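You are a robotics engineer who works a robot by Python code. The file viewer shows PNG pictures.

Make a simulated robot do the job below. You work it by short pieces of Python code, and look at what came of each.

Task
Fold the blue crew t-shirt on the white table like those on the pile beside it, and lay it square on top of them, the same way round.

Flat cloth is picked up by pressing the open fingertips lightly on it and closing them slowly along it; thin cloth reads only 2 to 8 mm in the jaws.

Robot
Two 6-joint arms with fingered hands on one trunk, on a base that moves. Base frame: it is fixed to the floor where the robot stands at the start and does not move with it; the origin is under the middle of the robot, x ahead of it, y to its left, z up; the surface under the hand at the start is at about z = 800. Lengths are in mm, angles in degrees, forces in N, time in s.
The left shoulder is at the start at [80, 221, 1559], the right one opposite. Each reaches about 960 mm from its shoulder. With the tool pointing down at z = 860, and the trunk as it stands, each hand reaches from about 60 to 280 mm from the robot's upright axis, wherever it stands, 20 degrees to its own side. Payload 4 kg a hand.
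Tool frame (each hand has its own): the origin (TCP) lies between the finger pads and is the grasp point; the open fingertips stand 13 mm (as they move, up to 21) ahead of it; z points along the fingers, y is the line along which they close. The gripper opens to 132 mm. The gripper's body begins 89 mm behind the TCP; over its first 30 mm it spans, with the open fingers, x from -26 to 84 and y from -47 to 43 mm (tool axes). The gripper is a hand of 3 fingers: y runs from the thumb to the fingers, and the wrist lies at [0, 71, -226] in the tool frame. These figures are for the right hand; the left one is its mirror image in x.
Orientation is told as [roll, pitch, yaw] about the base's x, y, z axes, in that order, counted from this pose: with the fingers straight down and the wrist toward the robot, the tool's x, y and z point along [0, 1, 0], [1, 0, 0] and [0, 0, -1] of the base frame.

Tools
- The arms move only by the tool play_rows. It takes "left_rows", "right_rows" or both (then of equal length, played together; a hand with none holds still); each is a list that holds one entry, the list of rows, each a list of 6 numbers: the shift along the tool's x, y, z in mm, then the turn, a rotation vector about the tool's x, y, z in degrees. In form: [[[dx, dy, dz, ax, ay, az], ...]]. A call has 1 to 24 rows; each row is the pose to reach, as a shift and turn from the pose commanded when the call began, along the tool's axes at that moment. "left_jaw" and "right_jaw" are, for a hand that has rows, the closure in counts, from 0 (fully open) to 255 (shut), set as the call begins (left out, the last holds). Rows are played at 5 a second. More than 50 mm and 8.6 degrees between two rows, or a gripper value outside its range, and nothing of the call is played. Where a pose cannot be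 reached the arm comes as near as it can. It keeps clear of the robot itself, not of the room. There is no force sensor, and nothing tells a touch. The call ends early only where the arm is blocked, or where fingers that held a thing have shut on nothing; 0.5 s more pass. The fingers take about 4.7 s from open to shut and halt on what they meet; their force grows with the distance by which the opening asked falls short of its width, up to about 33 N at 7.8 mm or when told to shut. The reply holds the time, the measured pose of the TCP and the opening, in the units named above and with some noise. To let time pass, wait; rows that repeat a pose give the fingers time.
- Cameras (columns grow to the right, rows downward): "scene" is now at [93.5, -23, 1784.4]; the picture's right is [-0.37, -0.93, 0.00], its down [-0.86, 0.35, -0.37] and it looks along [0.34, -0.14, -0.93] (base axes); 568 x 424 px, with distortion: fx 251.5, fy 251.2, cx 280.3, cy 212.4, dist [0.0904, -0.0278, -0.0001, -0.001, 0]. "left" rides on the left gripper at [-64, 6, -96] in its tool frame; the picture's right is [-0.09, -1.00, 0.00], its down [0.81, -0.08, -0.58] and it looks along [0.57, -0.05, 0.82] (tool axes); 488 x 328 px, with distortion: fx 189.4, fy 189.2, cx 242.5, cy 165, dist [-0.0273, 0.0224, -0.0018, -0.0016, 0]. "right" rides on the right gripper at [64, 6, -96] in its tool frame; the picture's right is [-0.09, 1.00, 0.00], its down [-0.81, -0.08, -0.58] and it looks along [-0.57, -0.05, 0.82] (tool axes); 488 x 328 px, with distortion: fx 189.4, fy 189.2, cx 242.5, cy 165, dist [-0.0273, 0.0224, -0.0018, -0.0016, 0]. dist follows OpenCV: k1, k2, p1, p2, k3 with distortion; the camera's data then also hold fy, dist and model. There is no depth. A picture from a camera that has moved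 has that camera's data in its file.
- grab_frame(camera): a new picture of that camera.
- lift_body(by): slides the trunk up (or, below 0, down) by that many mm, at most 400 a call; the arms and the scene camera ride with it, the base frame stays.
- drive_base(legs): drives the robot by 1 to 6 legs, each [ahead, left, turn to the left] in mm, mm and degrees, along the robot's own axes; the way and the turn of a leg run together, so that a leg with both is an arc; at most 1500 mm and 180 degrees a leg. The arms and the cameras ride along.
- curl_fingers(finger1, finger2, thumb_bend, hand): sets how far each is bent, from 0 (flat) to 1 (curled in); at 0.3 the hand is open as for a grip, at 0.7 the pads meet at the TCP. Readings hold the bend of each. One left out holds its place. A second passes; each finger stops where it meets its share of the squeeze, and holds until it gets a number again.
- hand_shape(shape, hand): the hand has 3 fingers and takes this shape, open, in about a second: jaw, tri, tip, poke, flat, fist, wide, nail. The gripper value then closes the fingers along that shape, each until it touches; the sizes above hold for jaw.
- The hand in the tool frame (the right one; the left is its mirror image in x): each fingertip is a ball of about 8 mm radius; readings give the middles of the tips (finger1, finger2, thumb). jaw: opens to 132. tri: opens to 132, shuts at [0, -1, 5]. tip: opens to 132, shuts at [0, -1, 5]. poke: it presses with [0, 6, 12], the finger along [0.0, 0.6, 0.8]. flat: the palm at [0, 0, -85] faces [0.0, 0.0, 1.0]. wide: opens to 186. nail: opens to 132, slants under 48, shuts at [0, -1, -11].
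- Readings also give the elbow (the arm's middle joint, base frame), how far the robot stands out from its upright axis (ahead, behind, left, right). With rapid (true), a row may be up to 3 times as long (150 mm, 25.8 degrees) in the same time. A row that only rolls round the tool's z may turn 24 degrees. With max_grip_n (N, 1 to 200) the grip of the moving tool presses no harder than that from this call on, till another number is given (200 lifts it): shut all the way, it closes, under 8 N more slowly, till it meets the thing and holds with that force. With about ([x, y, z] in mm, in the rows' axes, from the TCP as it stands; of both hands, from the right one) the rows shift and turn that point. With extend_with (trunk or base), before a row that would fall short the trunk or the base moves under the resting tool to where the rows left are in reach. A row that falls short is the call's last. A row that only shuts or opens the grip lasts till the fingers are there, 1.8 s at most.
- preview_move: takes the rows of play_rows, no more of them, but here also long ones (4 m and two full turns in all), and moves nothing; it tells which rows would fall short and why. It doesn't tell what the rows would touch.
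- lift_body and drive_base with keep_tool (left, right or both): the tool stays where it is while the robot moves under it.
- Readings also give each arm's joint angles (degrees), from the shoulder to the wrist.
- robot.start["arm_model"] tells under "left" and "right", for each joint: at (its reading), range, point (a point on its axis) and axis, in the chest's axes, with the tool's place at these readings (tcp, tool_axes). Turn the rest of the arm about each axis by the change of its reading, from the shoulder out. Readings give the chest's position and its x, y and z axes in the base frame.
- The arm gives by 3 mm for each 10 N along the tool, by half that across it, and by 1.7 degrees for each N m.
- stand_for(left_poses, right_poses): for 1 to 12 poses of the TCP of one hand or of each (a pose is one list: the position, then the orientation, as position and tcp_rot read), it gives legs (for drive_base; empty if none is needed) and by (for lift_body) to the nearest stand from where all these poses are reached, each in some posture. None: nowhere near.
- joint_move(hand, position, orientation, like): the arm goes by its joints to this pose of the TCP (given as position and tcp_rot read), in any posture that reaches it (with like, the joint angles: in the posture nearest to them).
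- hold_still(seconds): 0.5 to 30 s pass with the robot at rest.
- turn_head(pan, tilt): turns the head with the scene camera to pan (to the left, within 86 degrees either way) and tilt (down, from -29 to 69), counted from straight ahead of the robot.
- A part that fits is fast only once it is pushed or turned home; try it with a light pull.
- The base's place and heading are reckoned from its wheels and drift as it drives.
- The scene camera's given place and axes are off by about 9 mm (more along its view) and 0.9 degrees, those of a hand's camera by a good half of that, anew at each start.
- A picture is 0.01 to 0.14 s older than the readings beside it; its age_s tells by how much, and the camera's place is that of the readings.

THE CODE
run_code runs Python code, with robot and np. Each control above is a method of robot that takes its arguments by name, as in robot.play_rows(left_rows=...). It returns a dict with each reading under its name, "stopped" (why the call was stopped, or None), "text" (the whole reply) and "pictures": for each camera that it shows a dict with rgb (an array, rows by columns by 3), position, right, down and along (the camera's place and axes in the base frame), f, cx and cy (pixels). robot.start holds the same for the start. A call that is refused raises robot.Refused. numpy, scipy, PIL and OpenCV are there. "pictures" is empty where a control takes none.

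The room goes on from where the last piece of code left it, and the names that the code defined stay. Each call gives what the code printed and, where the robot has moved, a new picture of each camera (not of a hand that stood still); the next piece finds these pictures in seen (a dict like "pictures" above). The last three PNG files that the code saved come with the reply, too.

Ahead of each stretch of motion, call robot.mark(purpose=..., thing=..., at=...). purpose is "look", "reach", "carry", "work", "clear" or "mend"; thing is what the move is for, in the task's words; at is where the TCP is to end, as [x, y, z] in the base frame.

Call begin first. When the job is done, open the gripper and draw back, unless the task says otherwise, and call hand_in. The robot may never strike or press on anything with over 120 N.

Request:
begin()

```text
The code runs in /workdir/runs/start0.
time: 0.0
left_position: [600.6, 220.3, 942.9]
left_tcp_rot: [-0.1, 0.1, 0.0]
left_gripper_width: 132.0
left_shape: jaw
left_bend: [0.3, 0.3, 0.3]
left_fingertips: [[-12.1, 74.7, 4.8], [12.3, 74.3, 4.9], [0.3, -75.2, 3.8]]
left_joint angles: [0.0, 38.8, 0.0, 37.2, 0.1, -115.9, 0.0]
left_elbow: [345.0, 221.0, 1290.0]
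right_position: [600.4, -220.8, 943.2]
right_tcp_rot: [0.1, 0.1, -0.1]
right_gripper_width: 132.0
right_shape: jaw
right_bend: [0.3, 0.3, 0.3]
right_fingertips: [[11.9, 73.9, 5.3], [-11.9, 74.0, 5.4], [-0.4, -74.6, 3.6]]
right_joint angles: [0.0, 38.8, 0.0, 37.2, 0.1, -116.0, 0.1]
right_elbow: [345.0, -221.0, 1290.0]
trunk travel left (down, up): [-811.0, 29.0]
robot x, y, heading: [-3.4, 0.8, 0.2]
stands out: [730.0, 290.0, 290.0, 290.0]
chest position: [5.6, -0.0, 1558.6]
chest axes: [[1.0, 0.0, -0.0036], [0.0, 1.0, 0.0], [0.0036, 0.0, 1.0]]
head pan, tilt: [-21.9, 68.1]
at 0 s; pictures: scene, right, left
```

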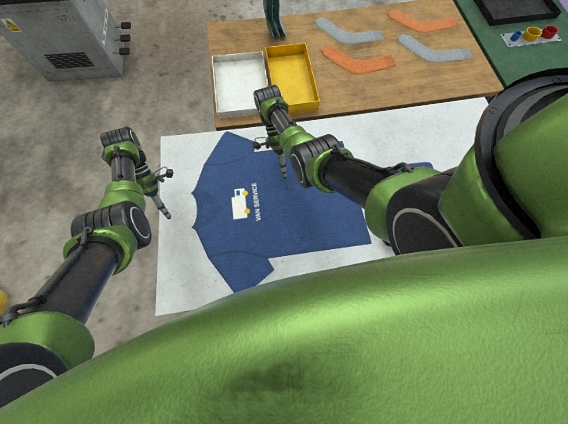

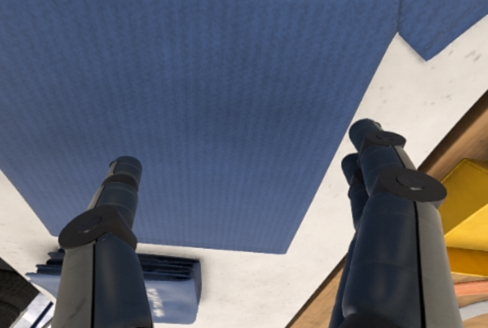

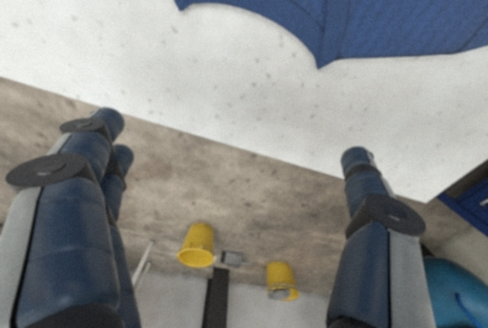

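```python
import numpy as np, cv2
from PIL import Image
print(robot.start.keys())
P=robot.start['pictures']
for k,v in P.items():
    print(k,{a:(b if a!='rgb' else b.shape) for a,b in v.items()})
def save(img,name,s=2,crop=None):
    if crop: img=img[crop[1]:crop[3],crop[0]:crop[2]]
    Image.fromarray(cv2.resize(img,None,fx=s,fy=s,interpolation=cv2.INTER_CUBIC)).save(name)
save(P['scene']['rgb'],'s.png',3)
save(P['right']['rgb'],'r.png',3)
print(robot.start['arm_model'])
print(robot.start['text'])
```

```text
dict_keys(['stopped', 'text', 'time', 'left_position', 'left_tcp_rot', 'left_gripper_width', 'left_shape', 'left_bend', 'left_fingertips', 'left_joint angles', 'left_elbow', 'right_position', 'right_tcp_rot', 'right_gripper_width', 'right_shape', 'right_bend', 'right_fingertips', 'right_joint angles', 'right_elbow', 'trunk travel left (down, up)', 'robot x, y, heading', 'stands out', 'chest position', 'chest axes', 'head pan, tilt', 'pictures', 'arm_model'])
scene {'position': array([  93.5,  -23. , 1784.4]), 'right': array([-0.3729, -0.9279,  0.0013]), 'down': array([-0.8624,  0.346 , -0.3695]), 'along': array([ 0.3424, -0.1389, -0.9292]), 'f': 251.5, 'cx': 280.3, 'cy': 212.4, 'fy': 251.2, 'dist': array([ 0.0904, -0.0278, -0.0001, -0.001 ,  0.    ]), 'model': 'radial', 'age_s': 0.025, 'rgb': (424, 568, 3)}
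right {'position': array([ 606.4, -157.4, 1039.6]), 'right': array([ 0.9956, -0.0934, -0.0026]), 'down': array([-0.0751, -0.8154,  0.574 ]), 'along': array([-0.0557, -0.5713, -0.8188]), 'f': 189.4, 'cx': 242.5, 'cy': 165.0, 'fy': 189.2, 'dist': array([-0.0273,  0.0224, -0.0018, -0.0016,  0.    ]), 'model': 'radial', 'age_s': 0.024, 'rgb': (328, 488, 3)}
left {'position': array([ 606.3,  156.6, 1038.8]), 'right': array([-0.9956, -0.0938,  0.0015]), 'down': array([-0.0759,  0.8149,  0.5746]), 'along': array([-0.055 ,  0.5719, -0.8185]), 'f': 189.4, 'cx': 242.5, 'cy': 165.0, 'fy': 189.2, 'dist': array([-0.0273,  0.0224, -0.0018, -0.0016,  0.    ]), 'model': 'radial', 'age_s': 0.026, 'rgb': (328, 488, 3)}
{'left': {'at': [-0.02, 38.83, 0.0, 37.18, 0.09, -115.88, 0.0], 'range': [[-107.0, 107.0], [-66.0, 124.0], [0.0, 0.0], [2.0, 147.0], [-164.0, 164.0], [-115.0, 115.0], [-172.0, 172.0]], 'point': [[74.0, 220.8, 104.0], [74.4, 220.8, 0.4], [145.3, 220.8, -87.0], [340.1, 220.7, -267.0], [437.3, 220.7, -329.9], [663.2, 220.6, -385.3], [618.5, 220.5, -439.2]], 'axis': [[-0.0036, 0.0, 1.0], [-0.0004, -1.0, 0.0], [0.0, 0.0, 0.0], [-0.0004, -1.0, 0.0], [-0.9712, 0.0004, 0.2382], [0.0, -1.0, 0.0015], [0.6382, 0.0011, 0.7698]], 'slides': [False, False, False, False, False, False, False], 'tcp': [593.8, 220.3, -611.3], 'tool_axes': [[0.0, 1.0, -0.0015], [1.0, 0.0, 0.0059], [0.0059, -0.0015, -1.0]]}, 'right': {'at': [0.02, 38.82, 0.0, 37.25, 0.09, -116.0, 0.05], 'range': [[-107.0, 107.0], [-66.0, 124.0], [0.0, 0.0], [2.0, 147.0], [-164.0, 164.0], [-115.0, 115.0], [-172.0, 172.0]], 'point': [[74.0, -220.8, 104.0], [74.4, -220.8, 0.4], [145.3, -220.8, -87.0], [340.0, -220.9, -267.0], [437.3, -221.0, -329.8], [663.3, -221.1, -385.0], [618.5, -220.9, -438.9]], 'axis': [[0.0036, 0.0, -1.0],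 [-0.0004, -1.0, 0.0], [0.0, 0.0, 0.0], [-0.0004, -1.0, 0.0], [0.9714, -0.0004, -0.2373], [-0.0008, -1.0, -0.0015], [-0.6391, 0.0017, -0.7692]], 'slides': [False, False, False, False, False, False, False], 'tcp': [593.7, -220.7, -611.0], 'tool_axes': [[0.0015, 1.0, 0.0009], [1.0, -0.0015, 0.0049], [0.0049, 0.0009, -1.0]]}}
time: 0.0
left_position: [600.6, 220.3, 942.9]
left_tcp_rot: [-0.1, 0.1, 0.0]
left_gripper_width: 132.0
left_shape: jaw
left_bend: [0.3, 0.3, 0.3]
left_fingertips: [[-12.1, 74.7, 4.8], [12.3, 74.3, 4.9], [0.3, -75.2, 3.8]]
left_joint angles: [0.0, 38.8, 0.0, 37.2, 0.1, -115.9, 0.0]
left_elbow: [345.0, 221.0, 1290.0]
right_position: [600.4, -220.8, 943.2]
right_tcp_rot: [0.1, 0.1, -0.1]
right_gripper_width: 132.0
right_shape: jaw
right_bend: [0.3, 0.3, 0.3]
right_fingertips: [[11.9, 73.9, 5.3], [-11.9, 74.0, 5.4], [-0.4, -74.6, 3.6]]
right_joint angles: [0.0, 38.8, 0.0, 37.2, 0.1, -116.0, 0.1]
right_elbow: [345.0, -221.0, 1290.0]
trunk travel left (down, up): [-811.0, 29.0]
robot x, y, heading: [-3.4, 0.8, 0.2]
stands out: [730.0, 290.0, 290.0, 290.0]
chest position: [5.6, -0.0, 1558.6]
chest axes: [[1.0, 0.0, -0.0036], [0.0, 1.0, 0.0], [0.0036, 0.0, 1.0]]
head pan, tilt: [-21.9, 68.1]
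at 0 s; pictures: s.png, r.png
```

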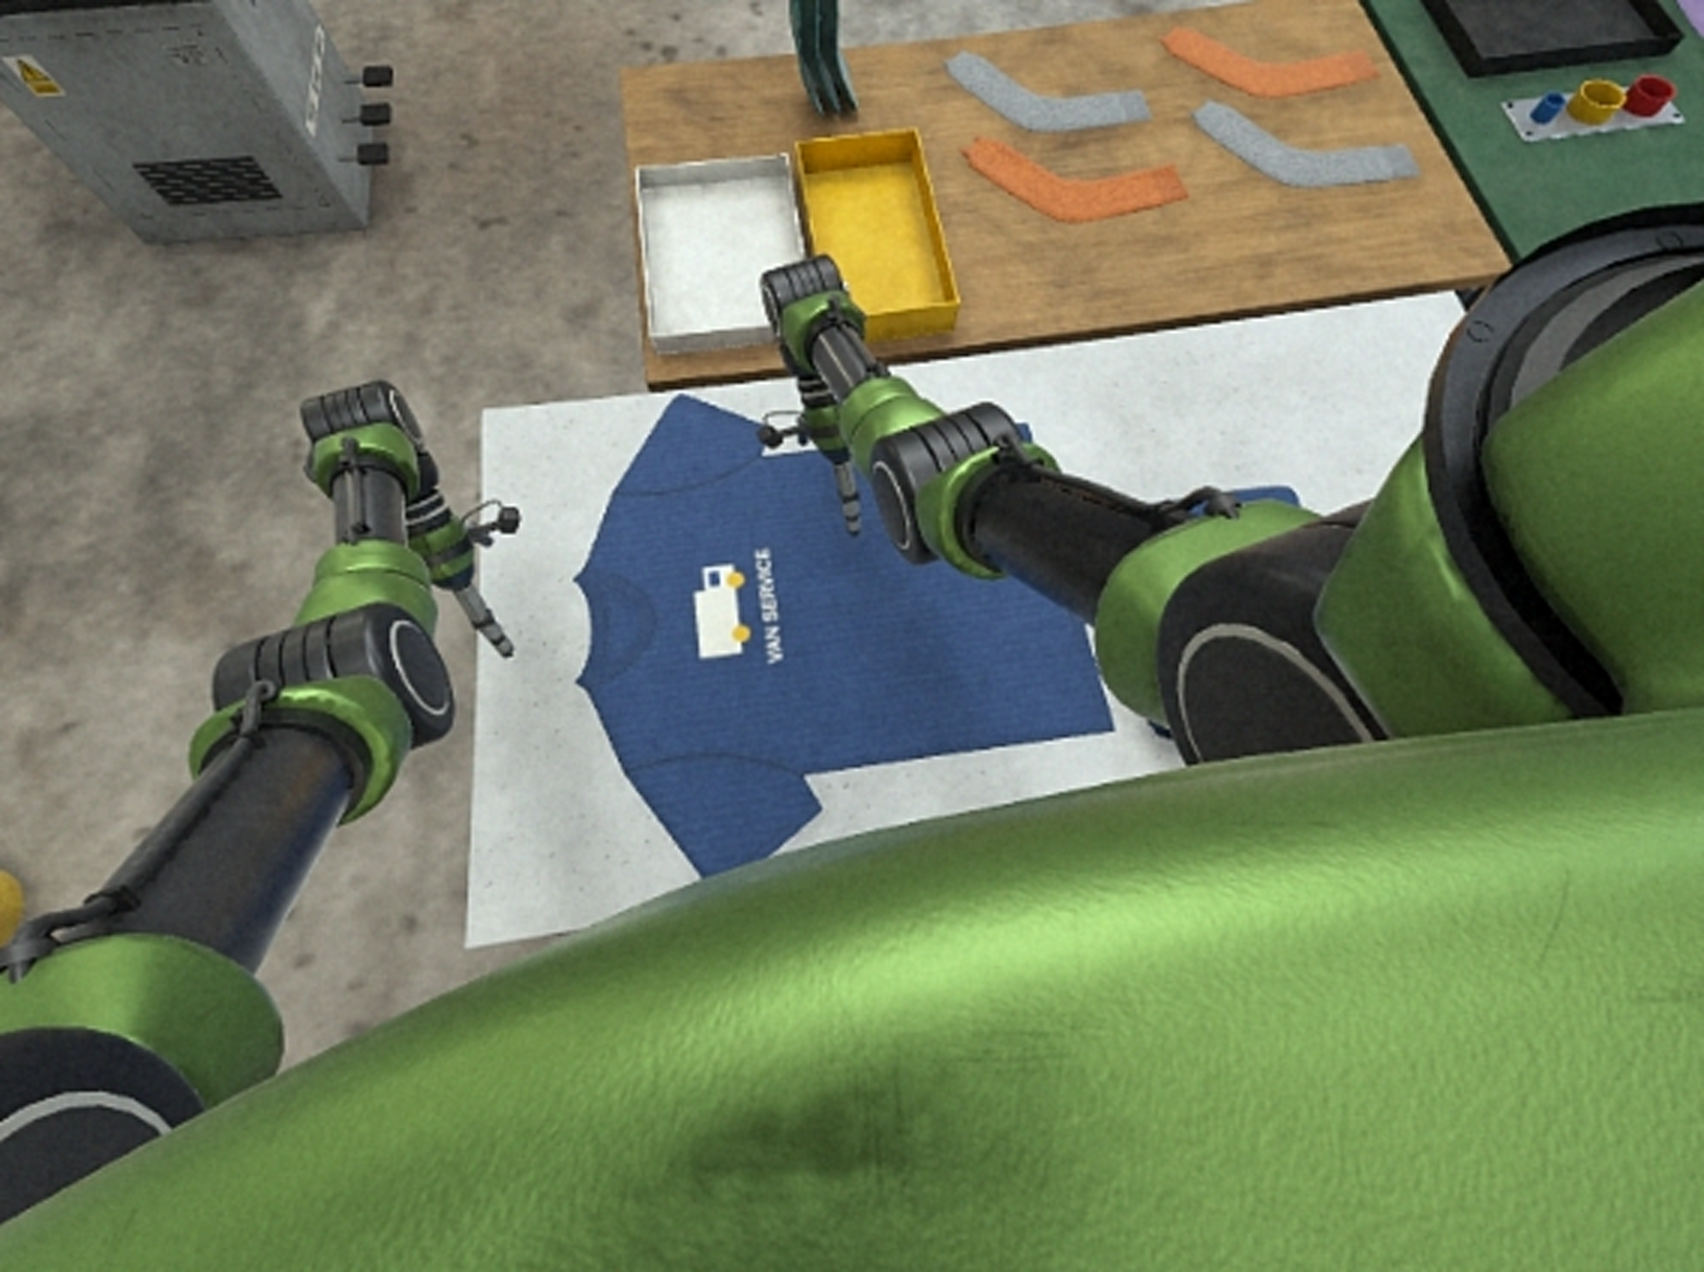

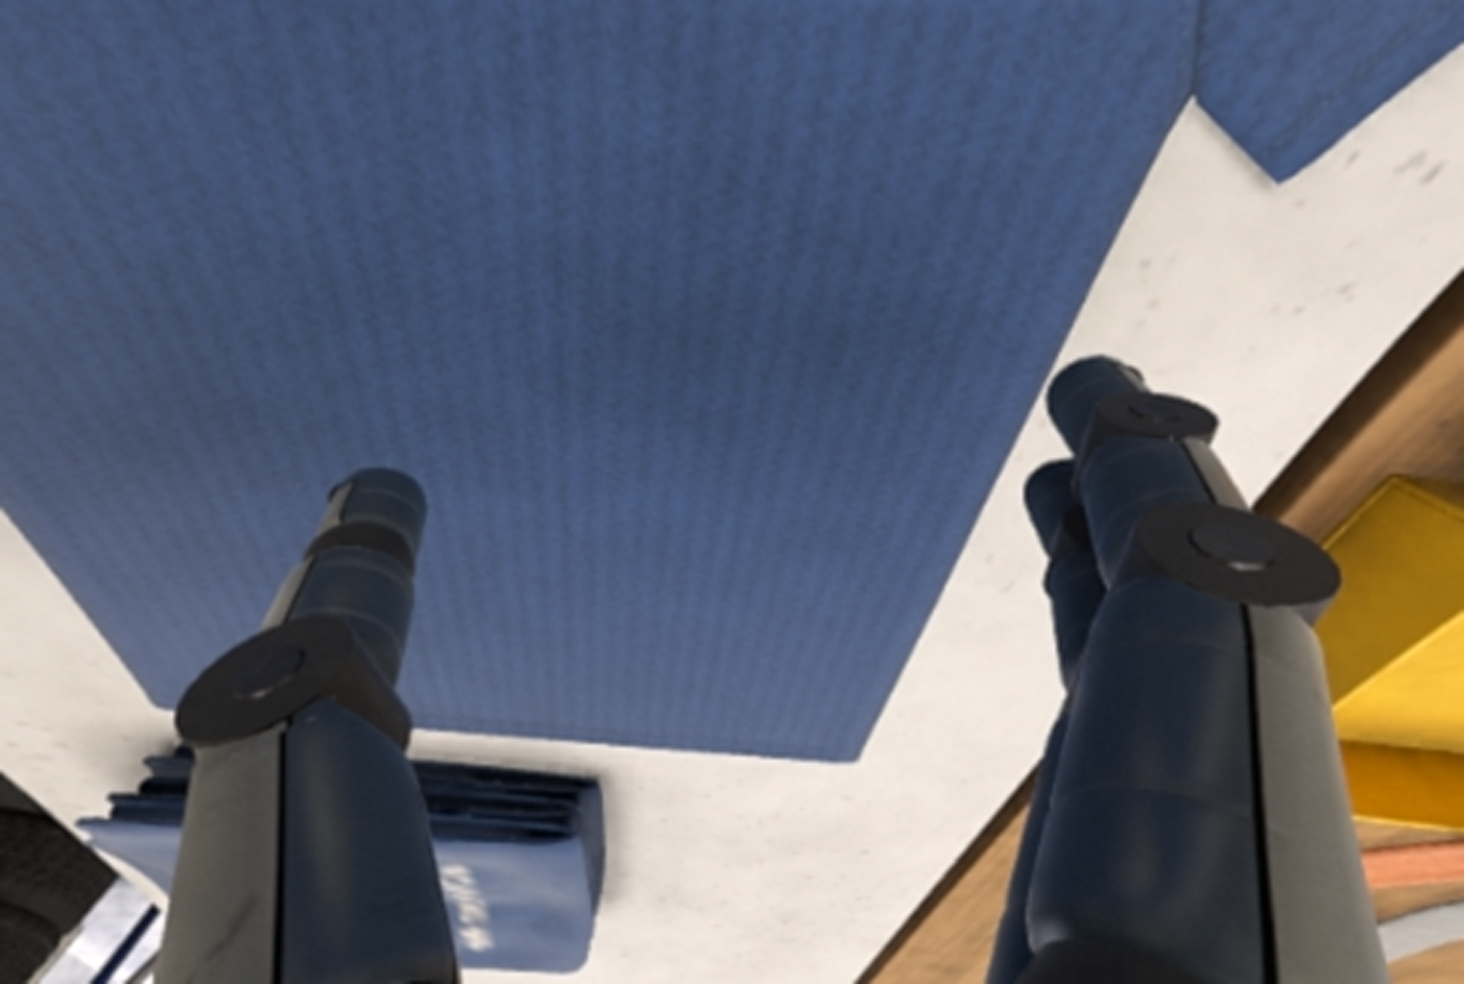

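```python
def proj(c,pts):
    pts=np.asarray(pts,float)
    d=pts-np.asarray(c['position'])
    X=d@c['right'];Y=d@c['down'];Z=d@c['along']
    Zs=np.where(Z>1,Z,np.nan)
    x=X/Zs;y=Y/Zs
    k1,k2,p1,p2,k3=c['dist']
    r2=x*x+y*y
    rad=1+k1*r2+k2*r2*r2+k3*r2**3
    xd=x*rad+2*p1*x*y+p2*(r2+2*x*x); yd=y*rad+p1*(r2+2*y*y)+2*p2*x*y
    bad=r2>3.2
    u=c['f']*xd+c['cx']; v=c['fy']*yd+c['cy']
    u=np.where(bad,np.nan,u);v=np.where(bad,np.nan,v)
    return np.stack([u,v],-1)
def ray(c,uv):
    K=np.array([[c['f'],0,c['cx']],[0,c['fy'],c['cy']],[0,0,1]])
    p=cv2.undistortPointsIter(np.array(uv,float).reshape(-1,1,2),K,np.array(c['dist']),None,None,(3,100,1e-9)).reshape(-1,2)
    d=p[:,:1]*c['right']+p[:,1:]*c['down']+c['along']
    return d/np.linalg.norm(d,axis=1,keepdims=True)
def back(c,uv,z=800):
    d=ray(c,uv);o=np.asarray(c['position'])
    t=(z-o[2])/d[:,2]
    return o+d*t[:,None]
def ortho(c,z=800,xr=(0,1100),yr=(-1200,400),s=1.0,grid=100,name=None):
    xs=np.arange(xr[1],xr[0],-1/s);ys=np.arange(yr[1],yr[0],-1/s)
    X,Y=np.meshgrid(xs,ys,indexing='ij')
    uv=proj(c,np.stack([X,Y,np.full_like(X,z)],-1))
    uv=np.nan_to_num(uv,nan=-100).astype(np.float32)
    im=cv2.remap(c['rgb'],uv[...,0],uv[...,1],cv2.INTER_CUBIC)
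    im=np.ascontiguousarray(im)
    if grid:
        ov=im.copy()
        for x in range(int(np.ceil(xr[0]/grid))*grid,xr[1]+1,grid):
            r=int(round((xr[1]-x)*s));cv2.line(ov,(0,r),(im.shape[1],r),(255,0,0),1)
        for y in range(int(np.ceil(yr[0]/grid))*grid,yr[1]+1,grid):
            q=int(round((yr[1]-y)*s));cv2.line(ov,(q,0),(q,im.shape[0]),(255,0,0),1)
        im=cv2.addWeighted(im,0.7,ov,0.3,0)
        for x in range(int(np.ceil(xr[0]/grid))*grid,xr[1]+1,grid):
            r=int(round((xr[1]-x)*s));cv2.putText(im,str(x),(2,r-2),0,0.45,(255,0,0),1)
        for y in range(int(np.ceil(yr[0]/grid))*grid,yr[1]+1,grid):
            q=int(round((yr[1]-y)*s));cv2.putText(im,str(y),(q+2,12),0,0.45,(255,0,0),1)
    if name: Image.fromarray(im).save(name)
    return im
ortho(P['scene'],name='o1.png',yr=(-1400,400),xr=(-200,1100),s=0.9);ortho(P['right'],name='o2.png',yr=(-1400,400),xr=(-200,1100),s=0.9);ortho(P['left'],name='o3.png',yr=(-1400,400),xr=(-200,1100),s=0.9)
```

```text
at 0 s; pictures: o1.png, o2.png, o3.png
```

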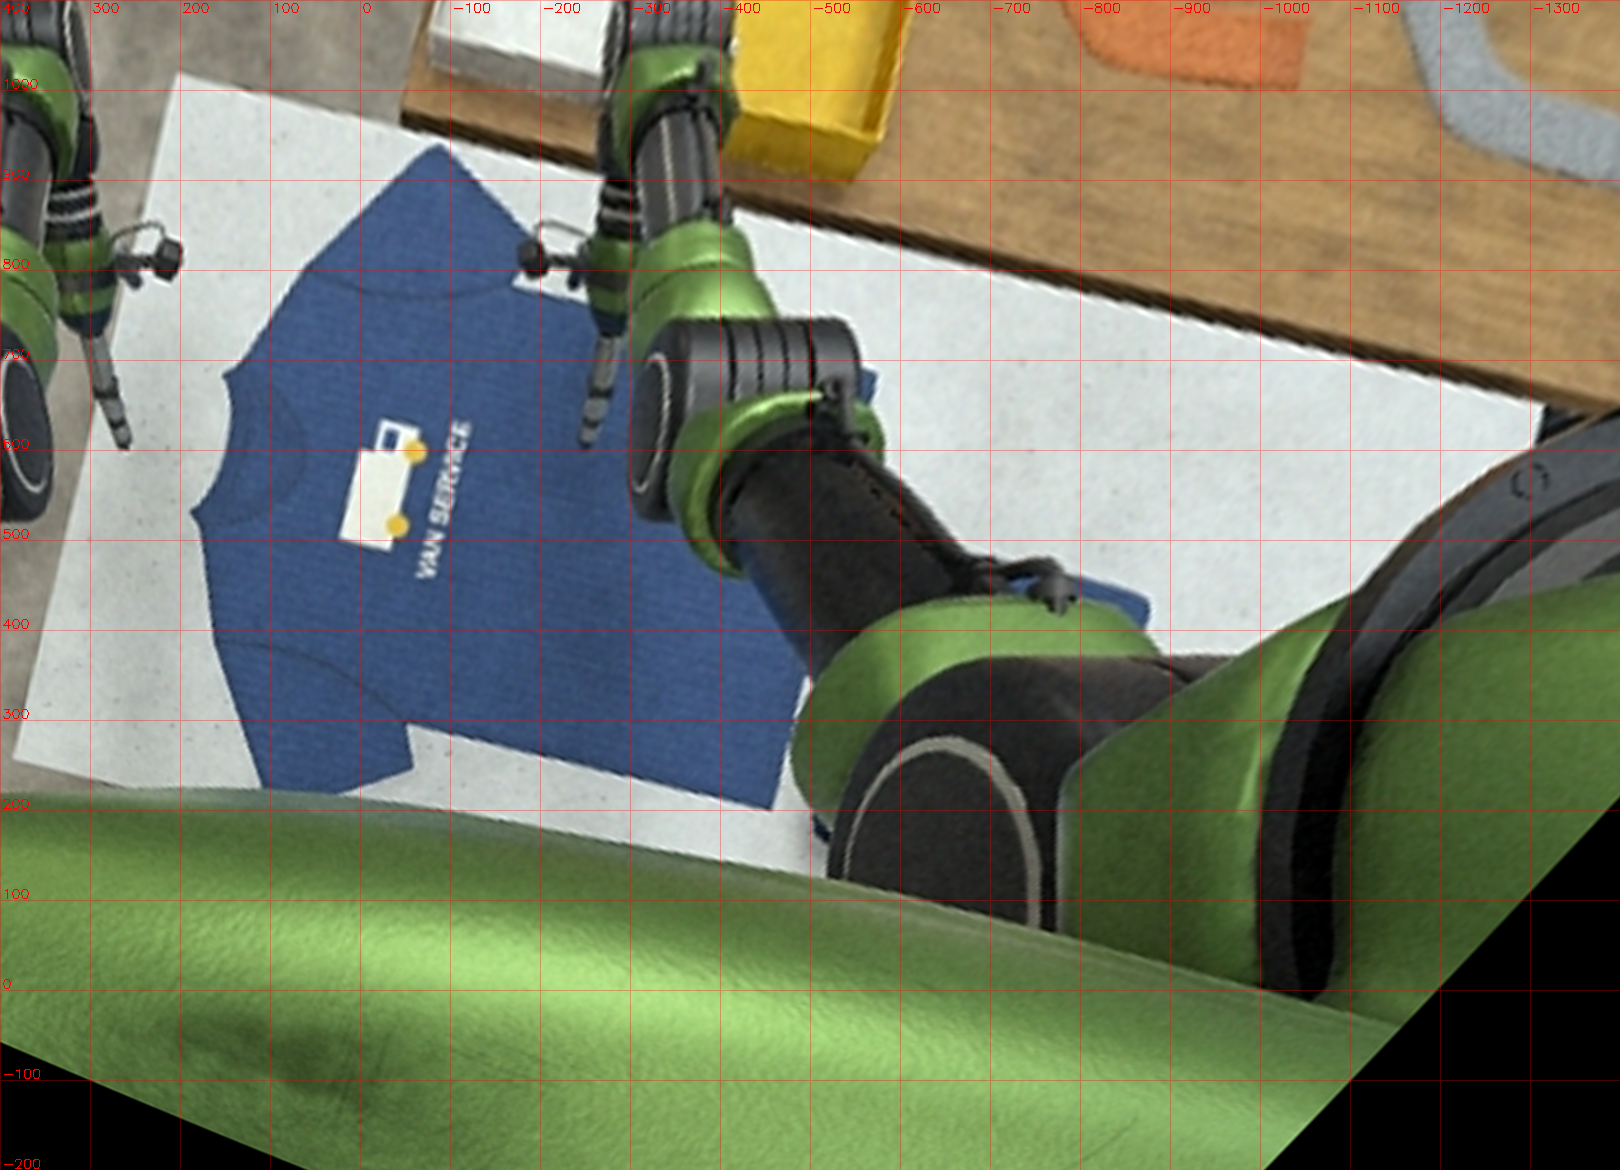

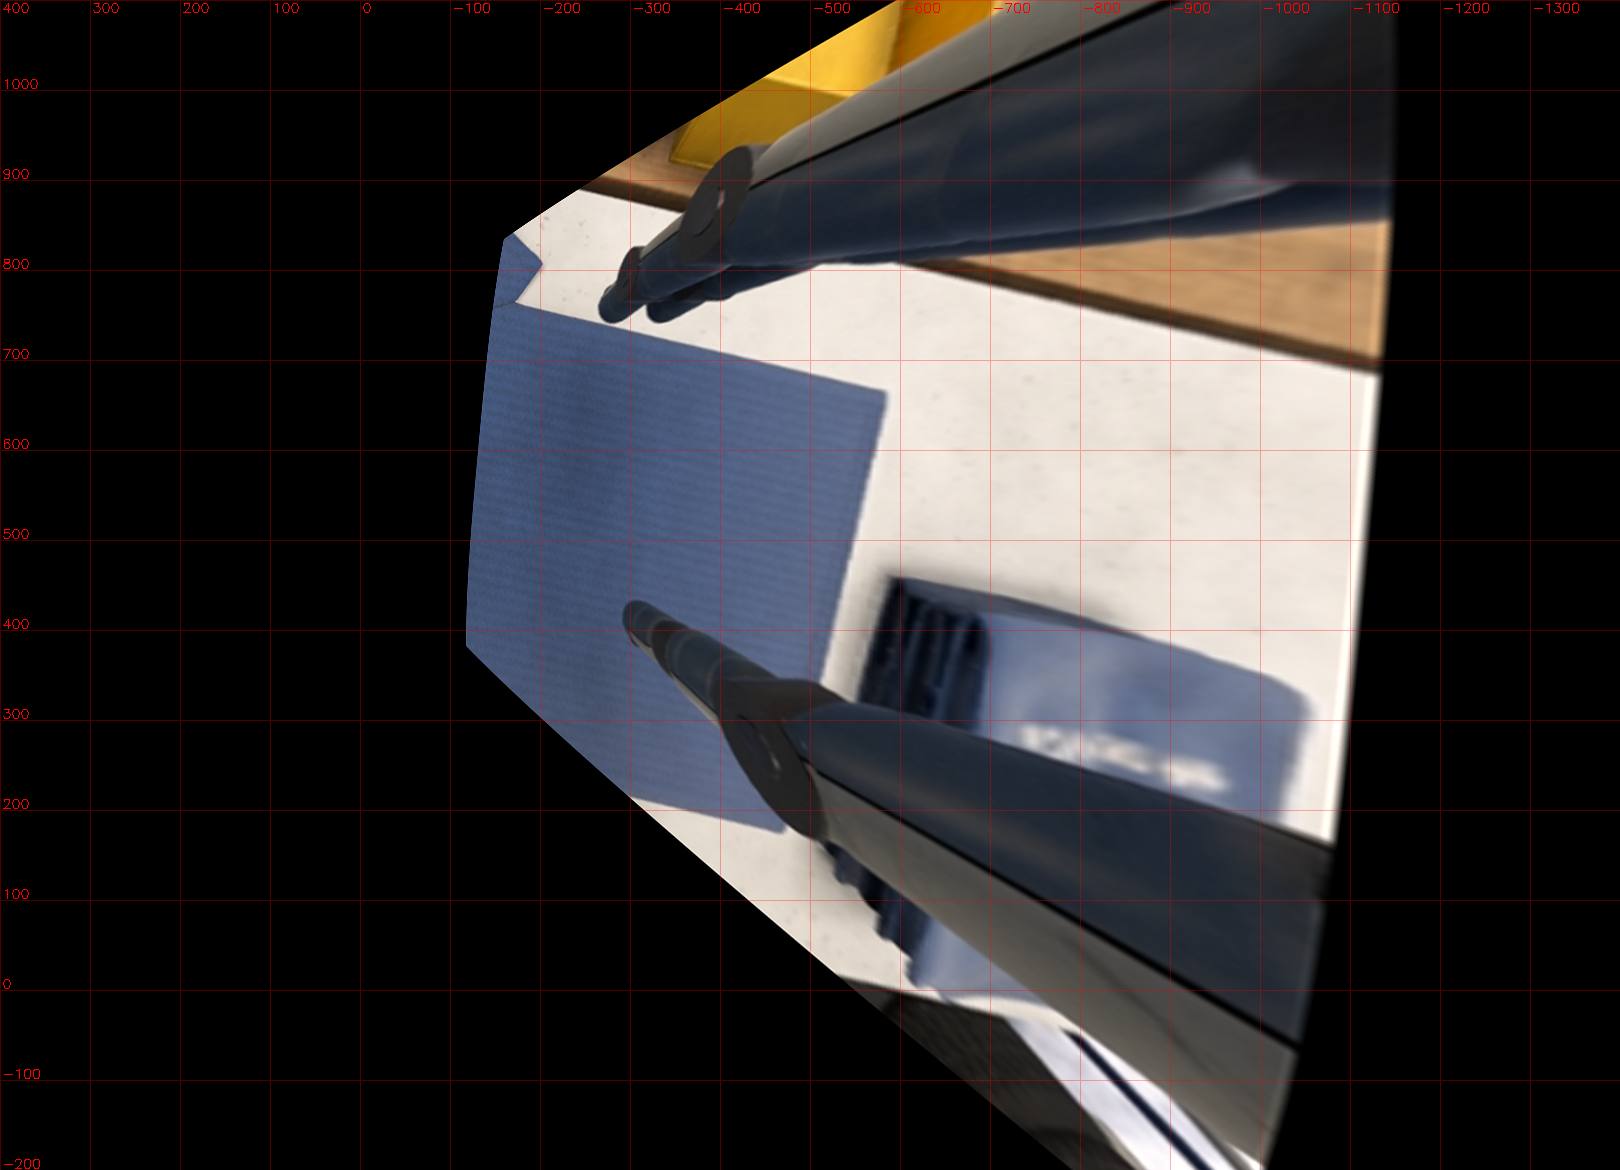

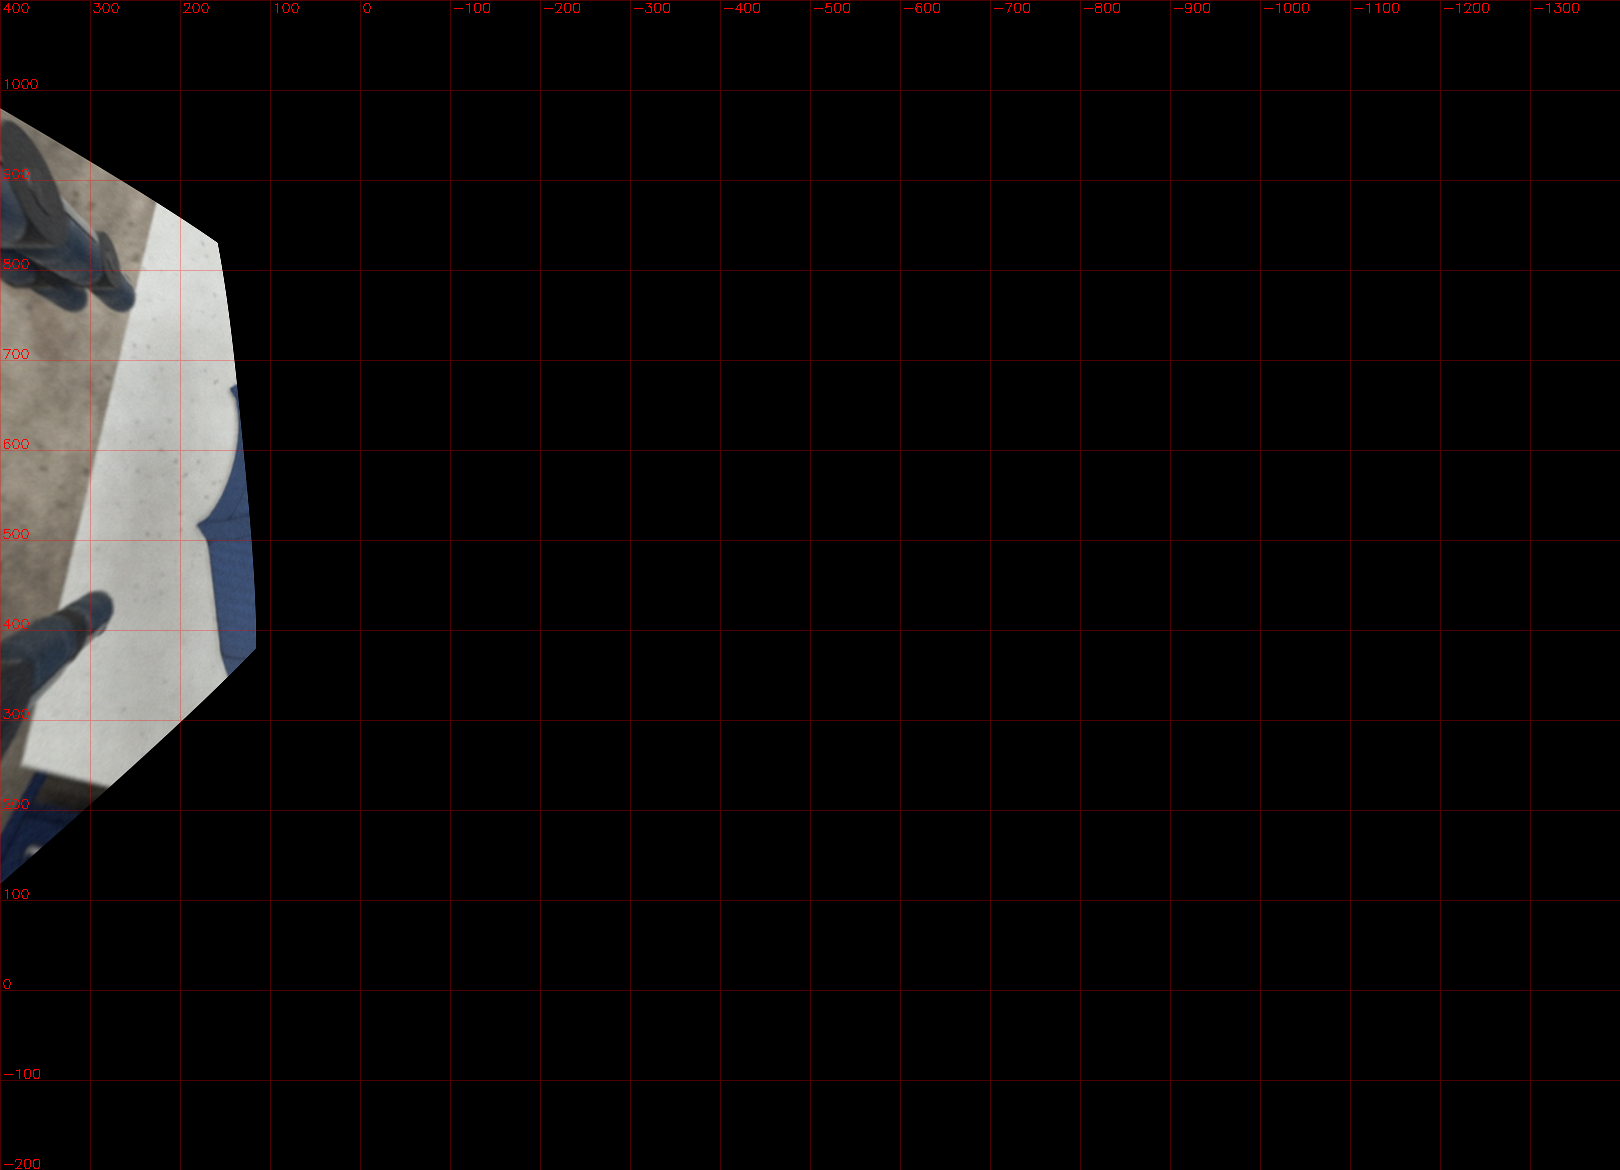

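```python
from scipy.spatial.transform import Rotation as Rot
from scipy.optimize import least_squares
AM=robot.start['arm_model']
R0=np.array([[0,1,0],[1,0,0],[0,0,-1.]]).T
def rpy2R(r): return Rot.from_euler('xyz',r,degrees=True).as_matrix()@R0
def R2rpy(R): return Rot.from_matrix(R@R0.T).as_euler('xyz',degrees=True)
def rodr(a,t):
    K=np.array([[0,-a[2],a[1]],[a[2],0,-a[0]],[-a[1],a[0],0]]);return np.eye(3)+np.sin(t)*K+(1-np.cos(t))*K@K
IDX=[0,1,3,4,5,6]
def fk(h,q,full=False):
    m=AM[h];R=np.eye(3);t=np.zeros(3);pts=[]
    for i in range(7):
        a=np.array(m['axis'][i]);p=np.array(m['point'][i])
        pts.append(R@p+t)
        if i==2: continue
        Ri=rodr(a/np.linalg.norm(a),np.radians(q[i]-m['at'][i]))
        t=t+R@(p-Ri@p);R=R@Ri
    T=np.array(m['tool_axes']).T
    if full: return R@np.array(m['tcp'])+t,R@T,pts
    return R@np.array(m['tcp'])+t,R@T
def ik(h,p,R,q0,marg=0):
    m=AM[h];rg=np.array(m['range'])[IDX]
    lo=rg[:,0]+marg;hi=rg[:,1]-marg
    def f(x):
        q=np.zeros(7);q[IDX]=x
        pp,RR=fk(h,q)
        return np.r_[pp-p,Rot.from_matrix(RR@R.T).as_rotvec()*300]
    x0=np.clip(np.array(q0)[IDX],lo+.01,hi-.01)
    s=least_squares(f,x0,bounds=(lo,hi),max_nfev=60)
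    q=np.zeros(7);q[IDX]=s.x
    return q,np.linalg.norm(s.fun)
th=np.radians(-13.4)
def xy2ab(p): p=np.asarray(p,float);return np.stack([p[...,0]*np.cos(th)+p[...,1]*np.sin(th),-p[...,0]*np.sin(th)+p[...,1]*np.cos(th)],-1)
c=P['scene']
pts={'tabNL':(467,946),'tabFL':(483,409),'tabFR':(1455,291),'hemN':(1114,730),'hemF':(1029,424),'colN':(577,683),'colF':(574,579),'shN':(626,772),'shF':(613,494),'slF':(681,394),'pitF':(762,457),'pitN':(805,775),'slN2':(822,808)}
for k,v in pts.items():
    w=back(c,[(np.array(v)+.5)/3-.5])[0];print(k,w.round(),xy2ab(w).round())
c=P['right']
for k,v in {'hemF':(858,762),'hemN':(152,706),'pitF':(1193,96),'slF2':(1279,184),'pileFLb':(598,780)}.items():
    w=back(c,[(np.array(v)+.5)/3-.5])[0];print('R',k,w.round(),xy2ab(w).round())
# reach table (chest frame), right hand
for zs in (1559,1400,1300,1200):
  for yaw in (0,-30,-60,-90,-135,-160,-180):
    out=[]
    for (a,b,z) in [(692,-335,815),(450,-335,1070),(412,-335,815),(655,-335,1070)]:
        q0=[0,38,0,37,0,-100,0] if yaw>-30 else None
        best=None
        for q0 in ([0,38,0,37,0,-100,0],[0,38,0,50,40,-70,-90],[0,38,0,50,-40,-70,90],[0,38,0,50,0,-40,160],[0,38,0,50,0,-40,-160]):
            q,e=ik('right',np.array([a-5,b,z-zs]),rpy2R([0,0,yaw]),q0)
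            if best is None or e<best[1]: best=(q,e)
            if e<1:break
        out.append(str(best[0][IDX].round().astype(int).tolist()) if best[1]<2 else 'X%.0f'%best[1])
    print(zs,yaw,out)
```

```text
tabNL [259. 384. 800.] [163. 433.]
tabFL [1019.  203.  800.] [944. 434.]
tabFR [  648. -1317.   800.] [  935. -1131.]
hemN [ 200. -456.  800.] [ 300. -397.]
hemF [ 682. -576.  800.] [ 797. -403.]
colN [529. 187. 800.] [471. 305.]
colF [684. 152. 800.] [630. 306.]
shN [387. 160. 800.] [339. 245.]
shF [800.  62. 800.] [764. 245.]
slF [939. -89. 800.] [934. 131.]
pitF [ 781. -168.  800.] [799.  18.]
pitN [296. -54. 800.] [300.  16.]
slN2 [248. -59. 800.] [255.   0.]
R hemF [ 667. -585.  800.] [ 784. -415.]
R hemN [ 172. -467.  800.] [ 276. -415.]
R pitF [ 766. -172.  800.] [785.  10.]
R slF2 [ 807. -203.  800.] [832. -10.]
R pileFLb [ 460. -593.  800.] [ 585. -470.]
1559 0 ['X118', 'X152', '[16, 12, 57, -11, -107, -15]', 'X9']
1559 -30 ['X117', 'X152', '[21, 12, 56, 6, -108, 9]', 'X10']
1559 -60 ['X105', 'X116', '[26, 10, 60, 22, -103, 33]', 'X14']
1559 -90 ['X87', 'X45', '[29, 5, 66, 34, -93, 56]', '[18, 38, 60, 40, -107, 81]']
1559 -135 ['X55', '[27, -1, 116, 38, -99, 119]', '[30, -4, 76, 42, -67, 89]', '[17, 28, 76, 35, -84, 120]']
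1559 -160 ['X41', '[25, -5, 120, 27, -85, 141]', '[28, -8, 80, 39, -49, 113]', '[15, 24, 82, 23, -74, 145]']
1559 -180 ['X35', '[21, -7, 122, 14, -78, 161]', '[24, -10, 82, 25, -37, 141]', '[13, 23, 85, 9, -69, 167]']
1400 0 ['X47', 'X240', 'X93', 'X79']
1400 -30 ['X45', 'X241', 'X99', 'X74']
1400 -60 ['X32', 'X203', 'X64', 'X59']
1400 -90 ['X11', 'X127', '[29, 0, 99, -142, 115, -107]', 'X46']
1400 -135 ['[16, 36, 47, 38, -67, 108]', 'X21', '[30, -9, 107, 38, -88, 107]', '[17, 36, 90, 36, -103, 133]']
1400 -160 ['[14, 30, 56, 26, -55, 137]', '[24, 10, 134, 29, -111, 154]', '[28, -13, 111, 30, -72, 130]', '[15, 33, 96, 22, -94, 153]']
1400 -180 ['[12, 28, 59, 10, -49, 164]', '[21, 9, 136, 14, -107, 168]', '[24, -15, 113, 17, -62, 153]', '[13, 32, 98, 8, -91, 170]']
1300 0 ['X15', 'X294', 'X156', 'X132']
1300 -30 ['X13', 'X286', 'X163', 'X126']
1300 -60 ['[15, 60, 19, 28, -107, 46]', 'X253', 'X123', 'X87']
1300 -90 ['[17, 46, 46, 39, -102, 78]', 'X170', 'X56', 'X87']
1300 -135 ['[16, 34, 67, 35, -81, 119]', 'X76', '[30, -5, 122, 39, -101, 118]', '[17, 45, 93, 38, -112, 141]']
1300 -160 ['[14, 30, 73, 23, -71, 145]', 'X49', '[28, -10, 126, 28, -87, 138]', '[15, 43, 98, 23, -106, 158]']
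1300 -180 ['[12, 29, 76, 8, -66, 167]', 'X39', '[24, -12, 128, 15, -79, 158]', '[13, 42, 100, 8, -103, 172]']
1200 0 ['X20', 'X231', 'X213', 'X178']
1200 -30 ['X14', 'X241', 'X221', 'X170']
1200 -60 ['X24', 'X211', 'X178', 'X116']
1200 -90 ['[17, 47, 60, 42, -114, 89]', 'X175', 'X108', 'X86']
1200 -135 ['[16, 38, 77, 34, -93, 127]', 'X118', '[30, 3, 132, 43, -115, 131]', 'X23']
1200 -160 ['[14, 34, 84, 21, -84, 150]', 'X106', '[28, -1, 136, 29, -104, 148]', '[15, 55, 96, 24, -114, 162]']
1200 -180 ['[12, 33, 86, 8, -80, 169]', 'X105', '[24, -3, 138, 15, -98, 163]', 'X8']
at 0 s; pictures: none, as the robot has not moved
```

```python
robot.mark(purpose="reach",thing="blue crew t-shirt",at=[517,-417,943])
r=robot.drive_base(legs=[[-8,-65,-13.6]])
print(r['text'])
```

```text
time: 2.1
left_position: [619.6, 13.3, 942.6]
left_tcp_rot: [-0.1, 0.2, -13.4]
left_gripper_width: 132.0
left_shape: jaw
left_bend: [0.3, 0.3, 0.3]
left_fingertips: [[-12.1, 74.7, 4.8], [12.3, 74.3, 4.9], [0.3, -75.2, 3.8]]
left_joint angles: [0.0, 39.0, 0.0, 36.7, 0.1, -115.8, 0.0]
left_elbow: [371.0, 72.0, 1291.0]
right_position: [517.3, -415.6, 943.4]
right_tcp_rot: [0.0, 0.2, -13.4]
right_gripper_width: 132.0
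right_shape: jaw
right_bend: [0.3, 0.3, 0.3]
right_fingertips: [[11.9, 73.9, 5.3], [-11.9, 74.0, 5.4], [-0.4, -74.6, 3.6]]
right_joint angles: [0.0, 38.9, 0.0, 37.1, 0.1, -116.0, 0.1]
right_elbow: [269.0, -358.0, 1291.0]
trunk travel left (down, up): [-811.0, 29.0]
robot x, y, heading: [-17.0, -68.0, -13.5]
stands out: [730.0, 290.0, 290.0, 290.0]
chest position: [-10.2, -62.9, 1558.6]
chest axes: [[0.9729, -0.2311, -0.0035], [0.2311, 0.9729, -0.0011], [0.0037, 0.0003, 1.0]]
head pan, tilt: [-21.9, 68.1]
at 2 s; pictures: scene, right, left
```

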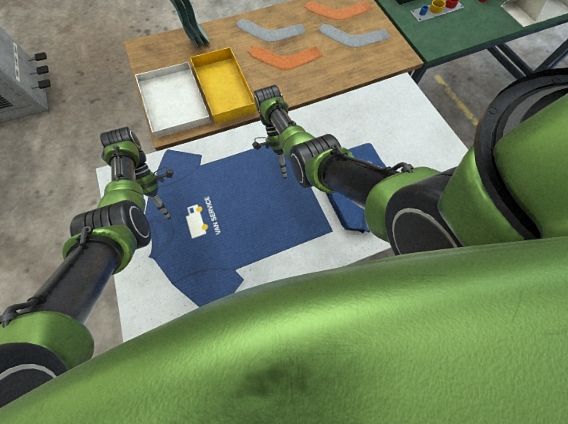

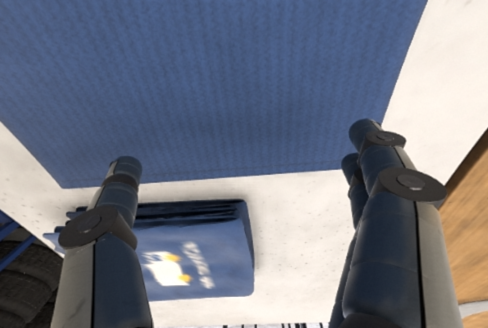

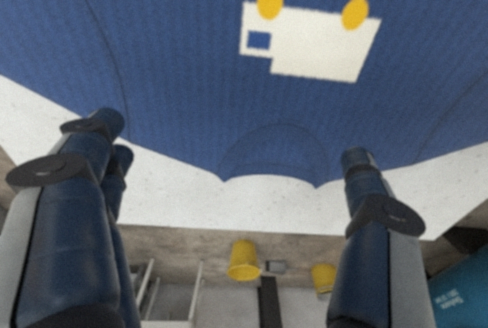

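```python
def ab2xy(a,b,z=None):
    x=a*np.cos(th)-b*np.sin(th);y=a*np.sin(th)+b*np.cos(th)
    return np.array([x,y]) if z is None else np.array([x,y,z])
RT=Rot.from_euler('z',th).as_matrix()   # table -> base
def camT(c):
    d=dict(c)
    for k in ('position','right','down','along'): d[k]=RT.T@np.asarray(c[k])
    return d
P1={k:camT(v) for k,v in seen.items()}
P0={k:camT(v) for k,v in P.items()}
save(seen['right']['rgb'],'r.png',5,crop=(20,150,300,328))
ortho(P1['scene'],name='o1.png',yr=(-1000,500),xr=(100,1000),s=1)
ortho(P1['right'],z=845,name='o2.png',yr=(-900,-200),xr=(150,850),s=1.5,grid=50)
```

```text
at 2 s; pictures: r.png, o1.png, o2.png
```

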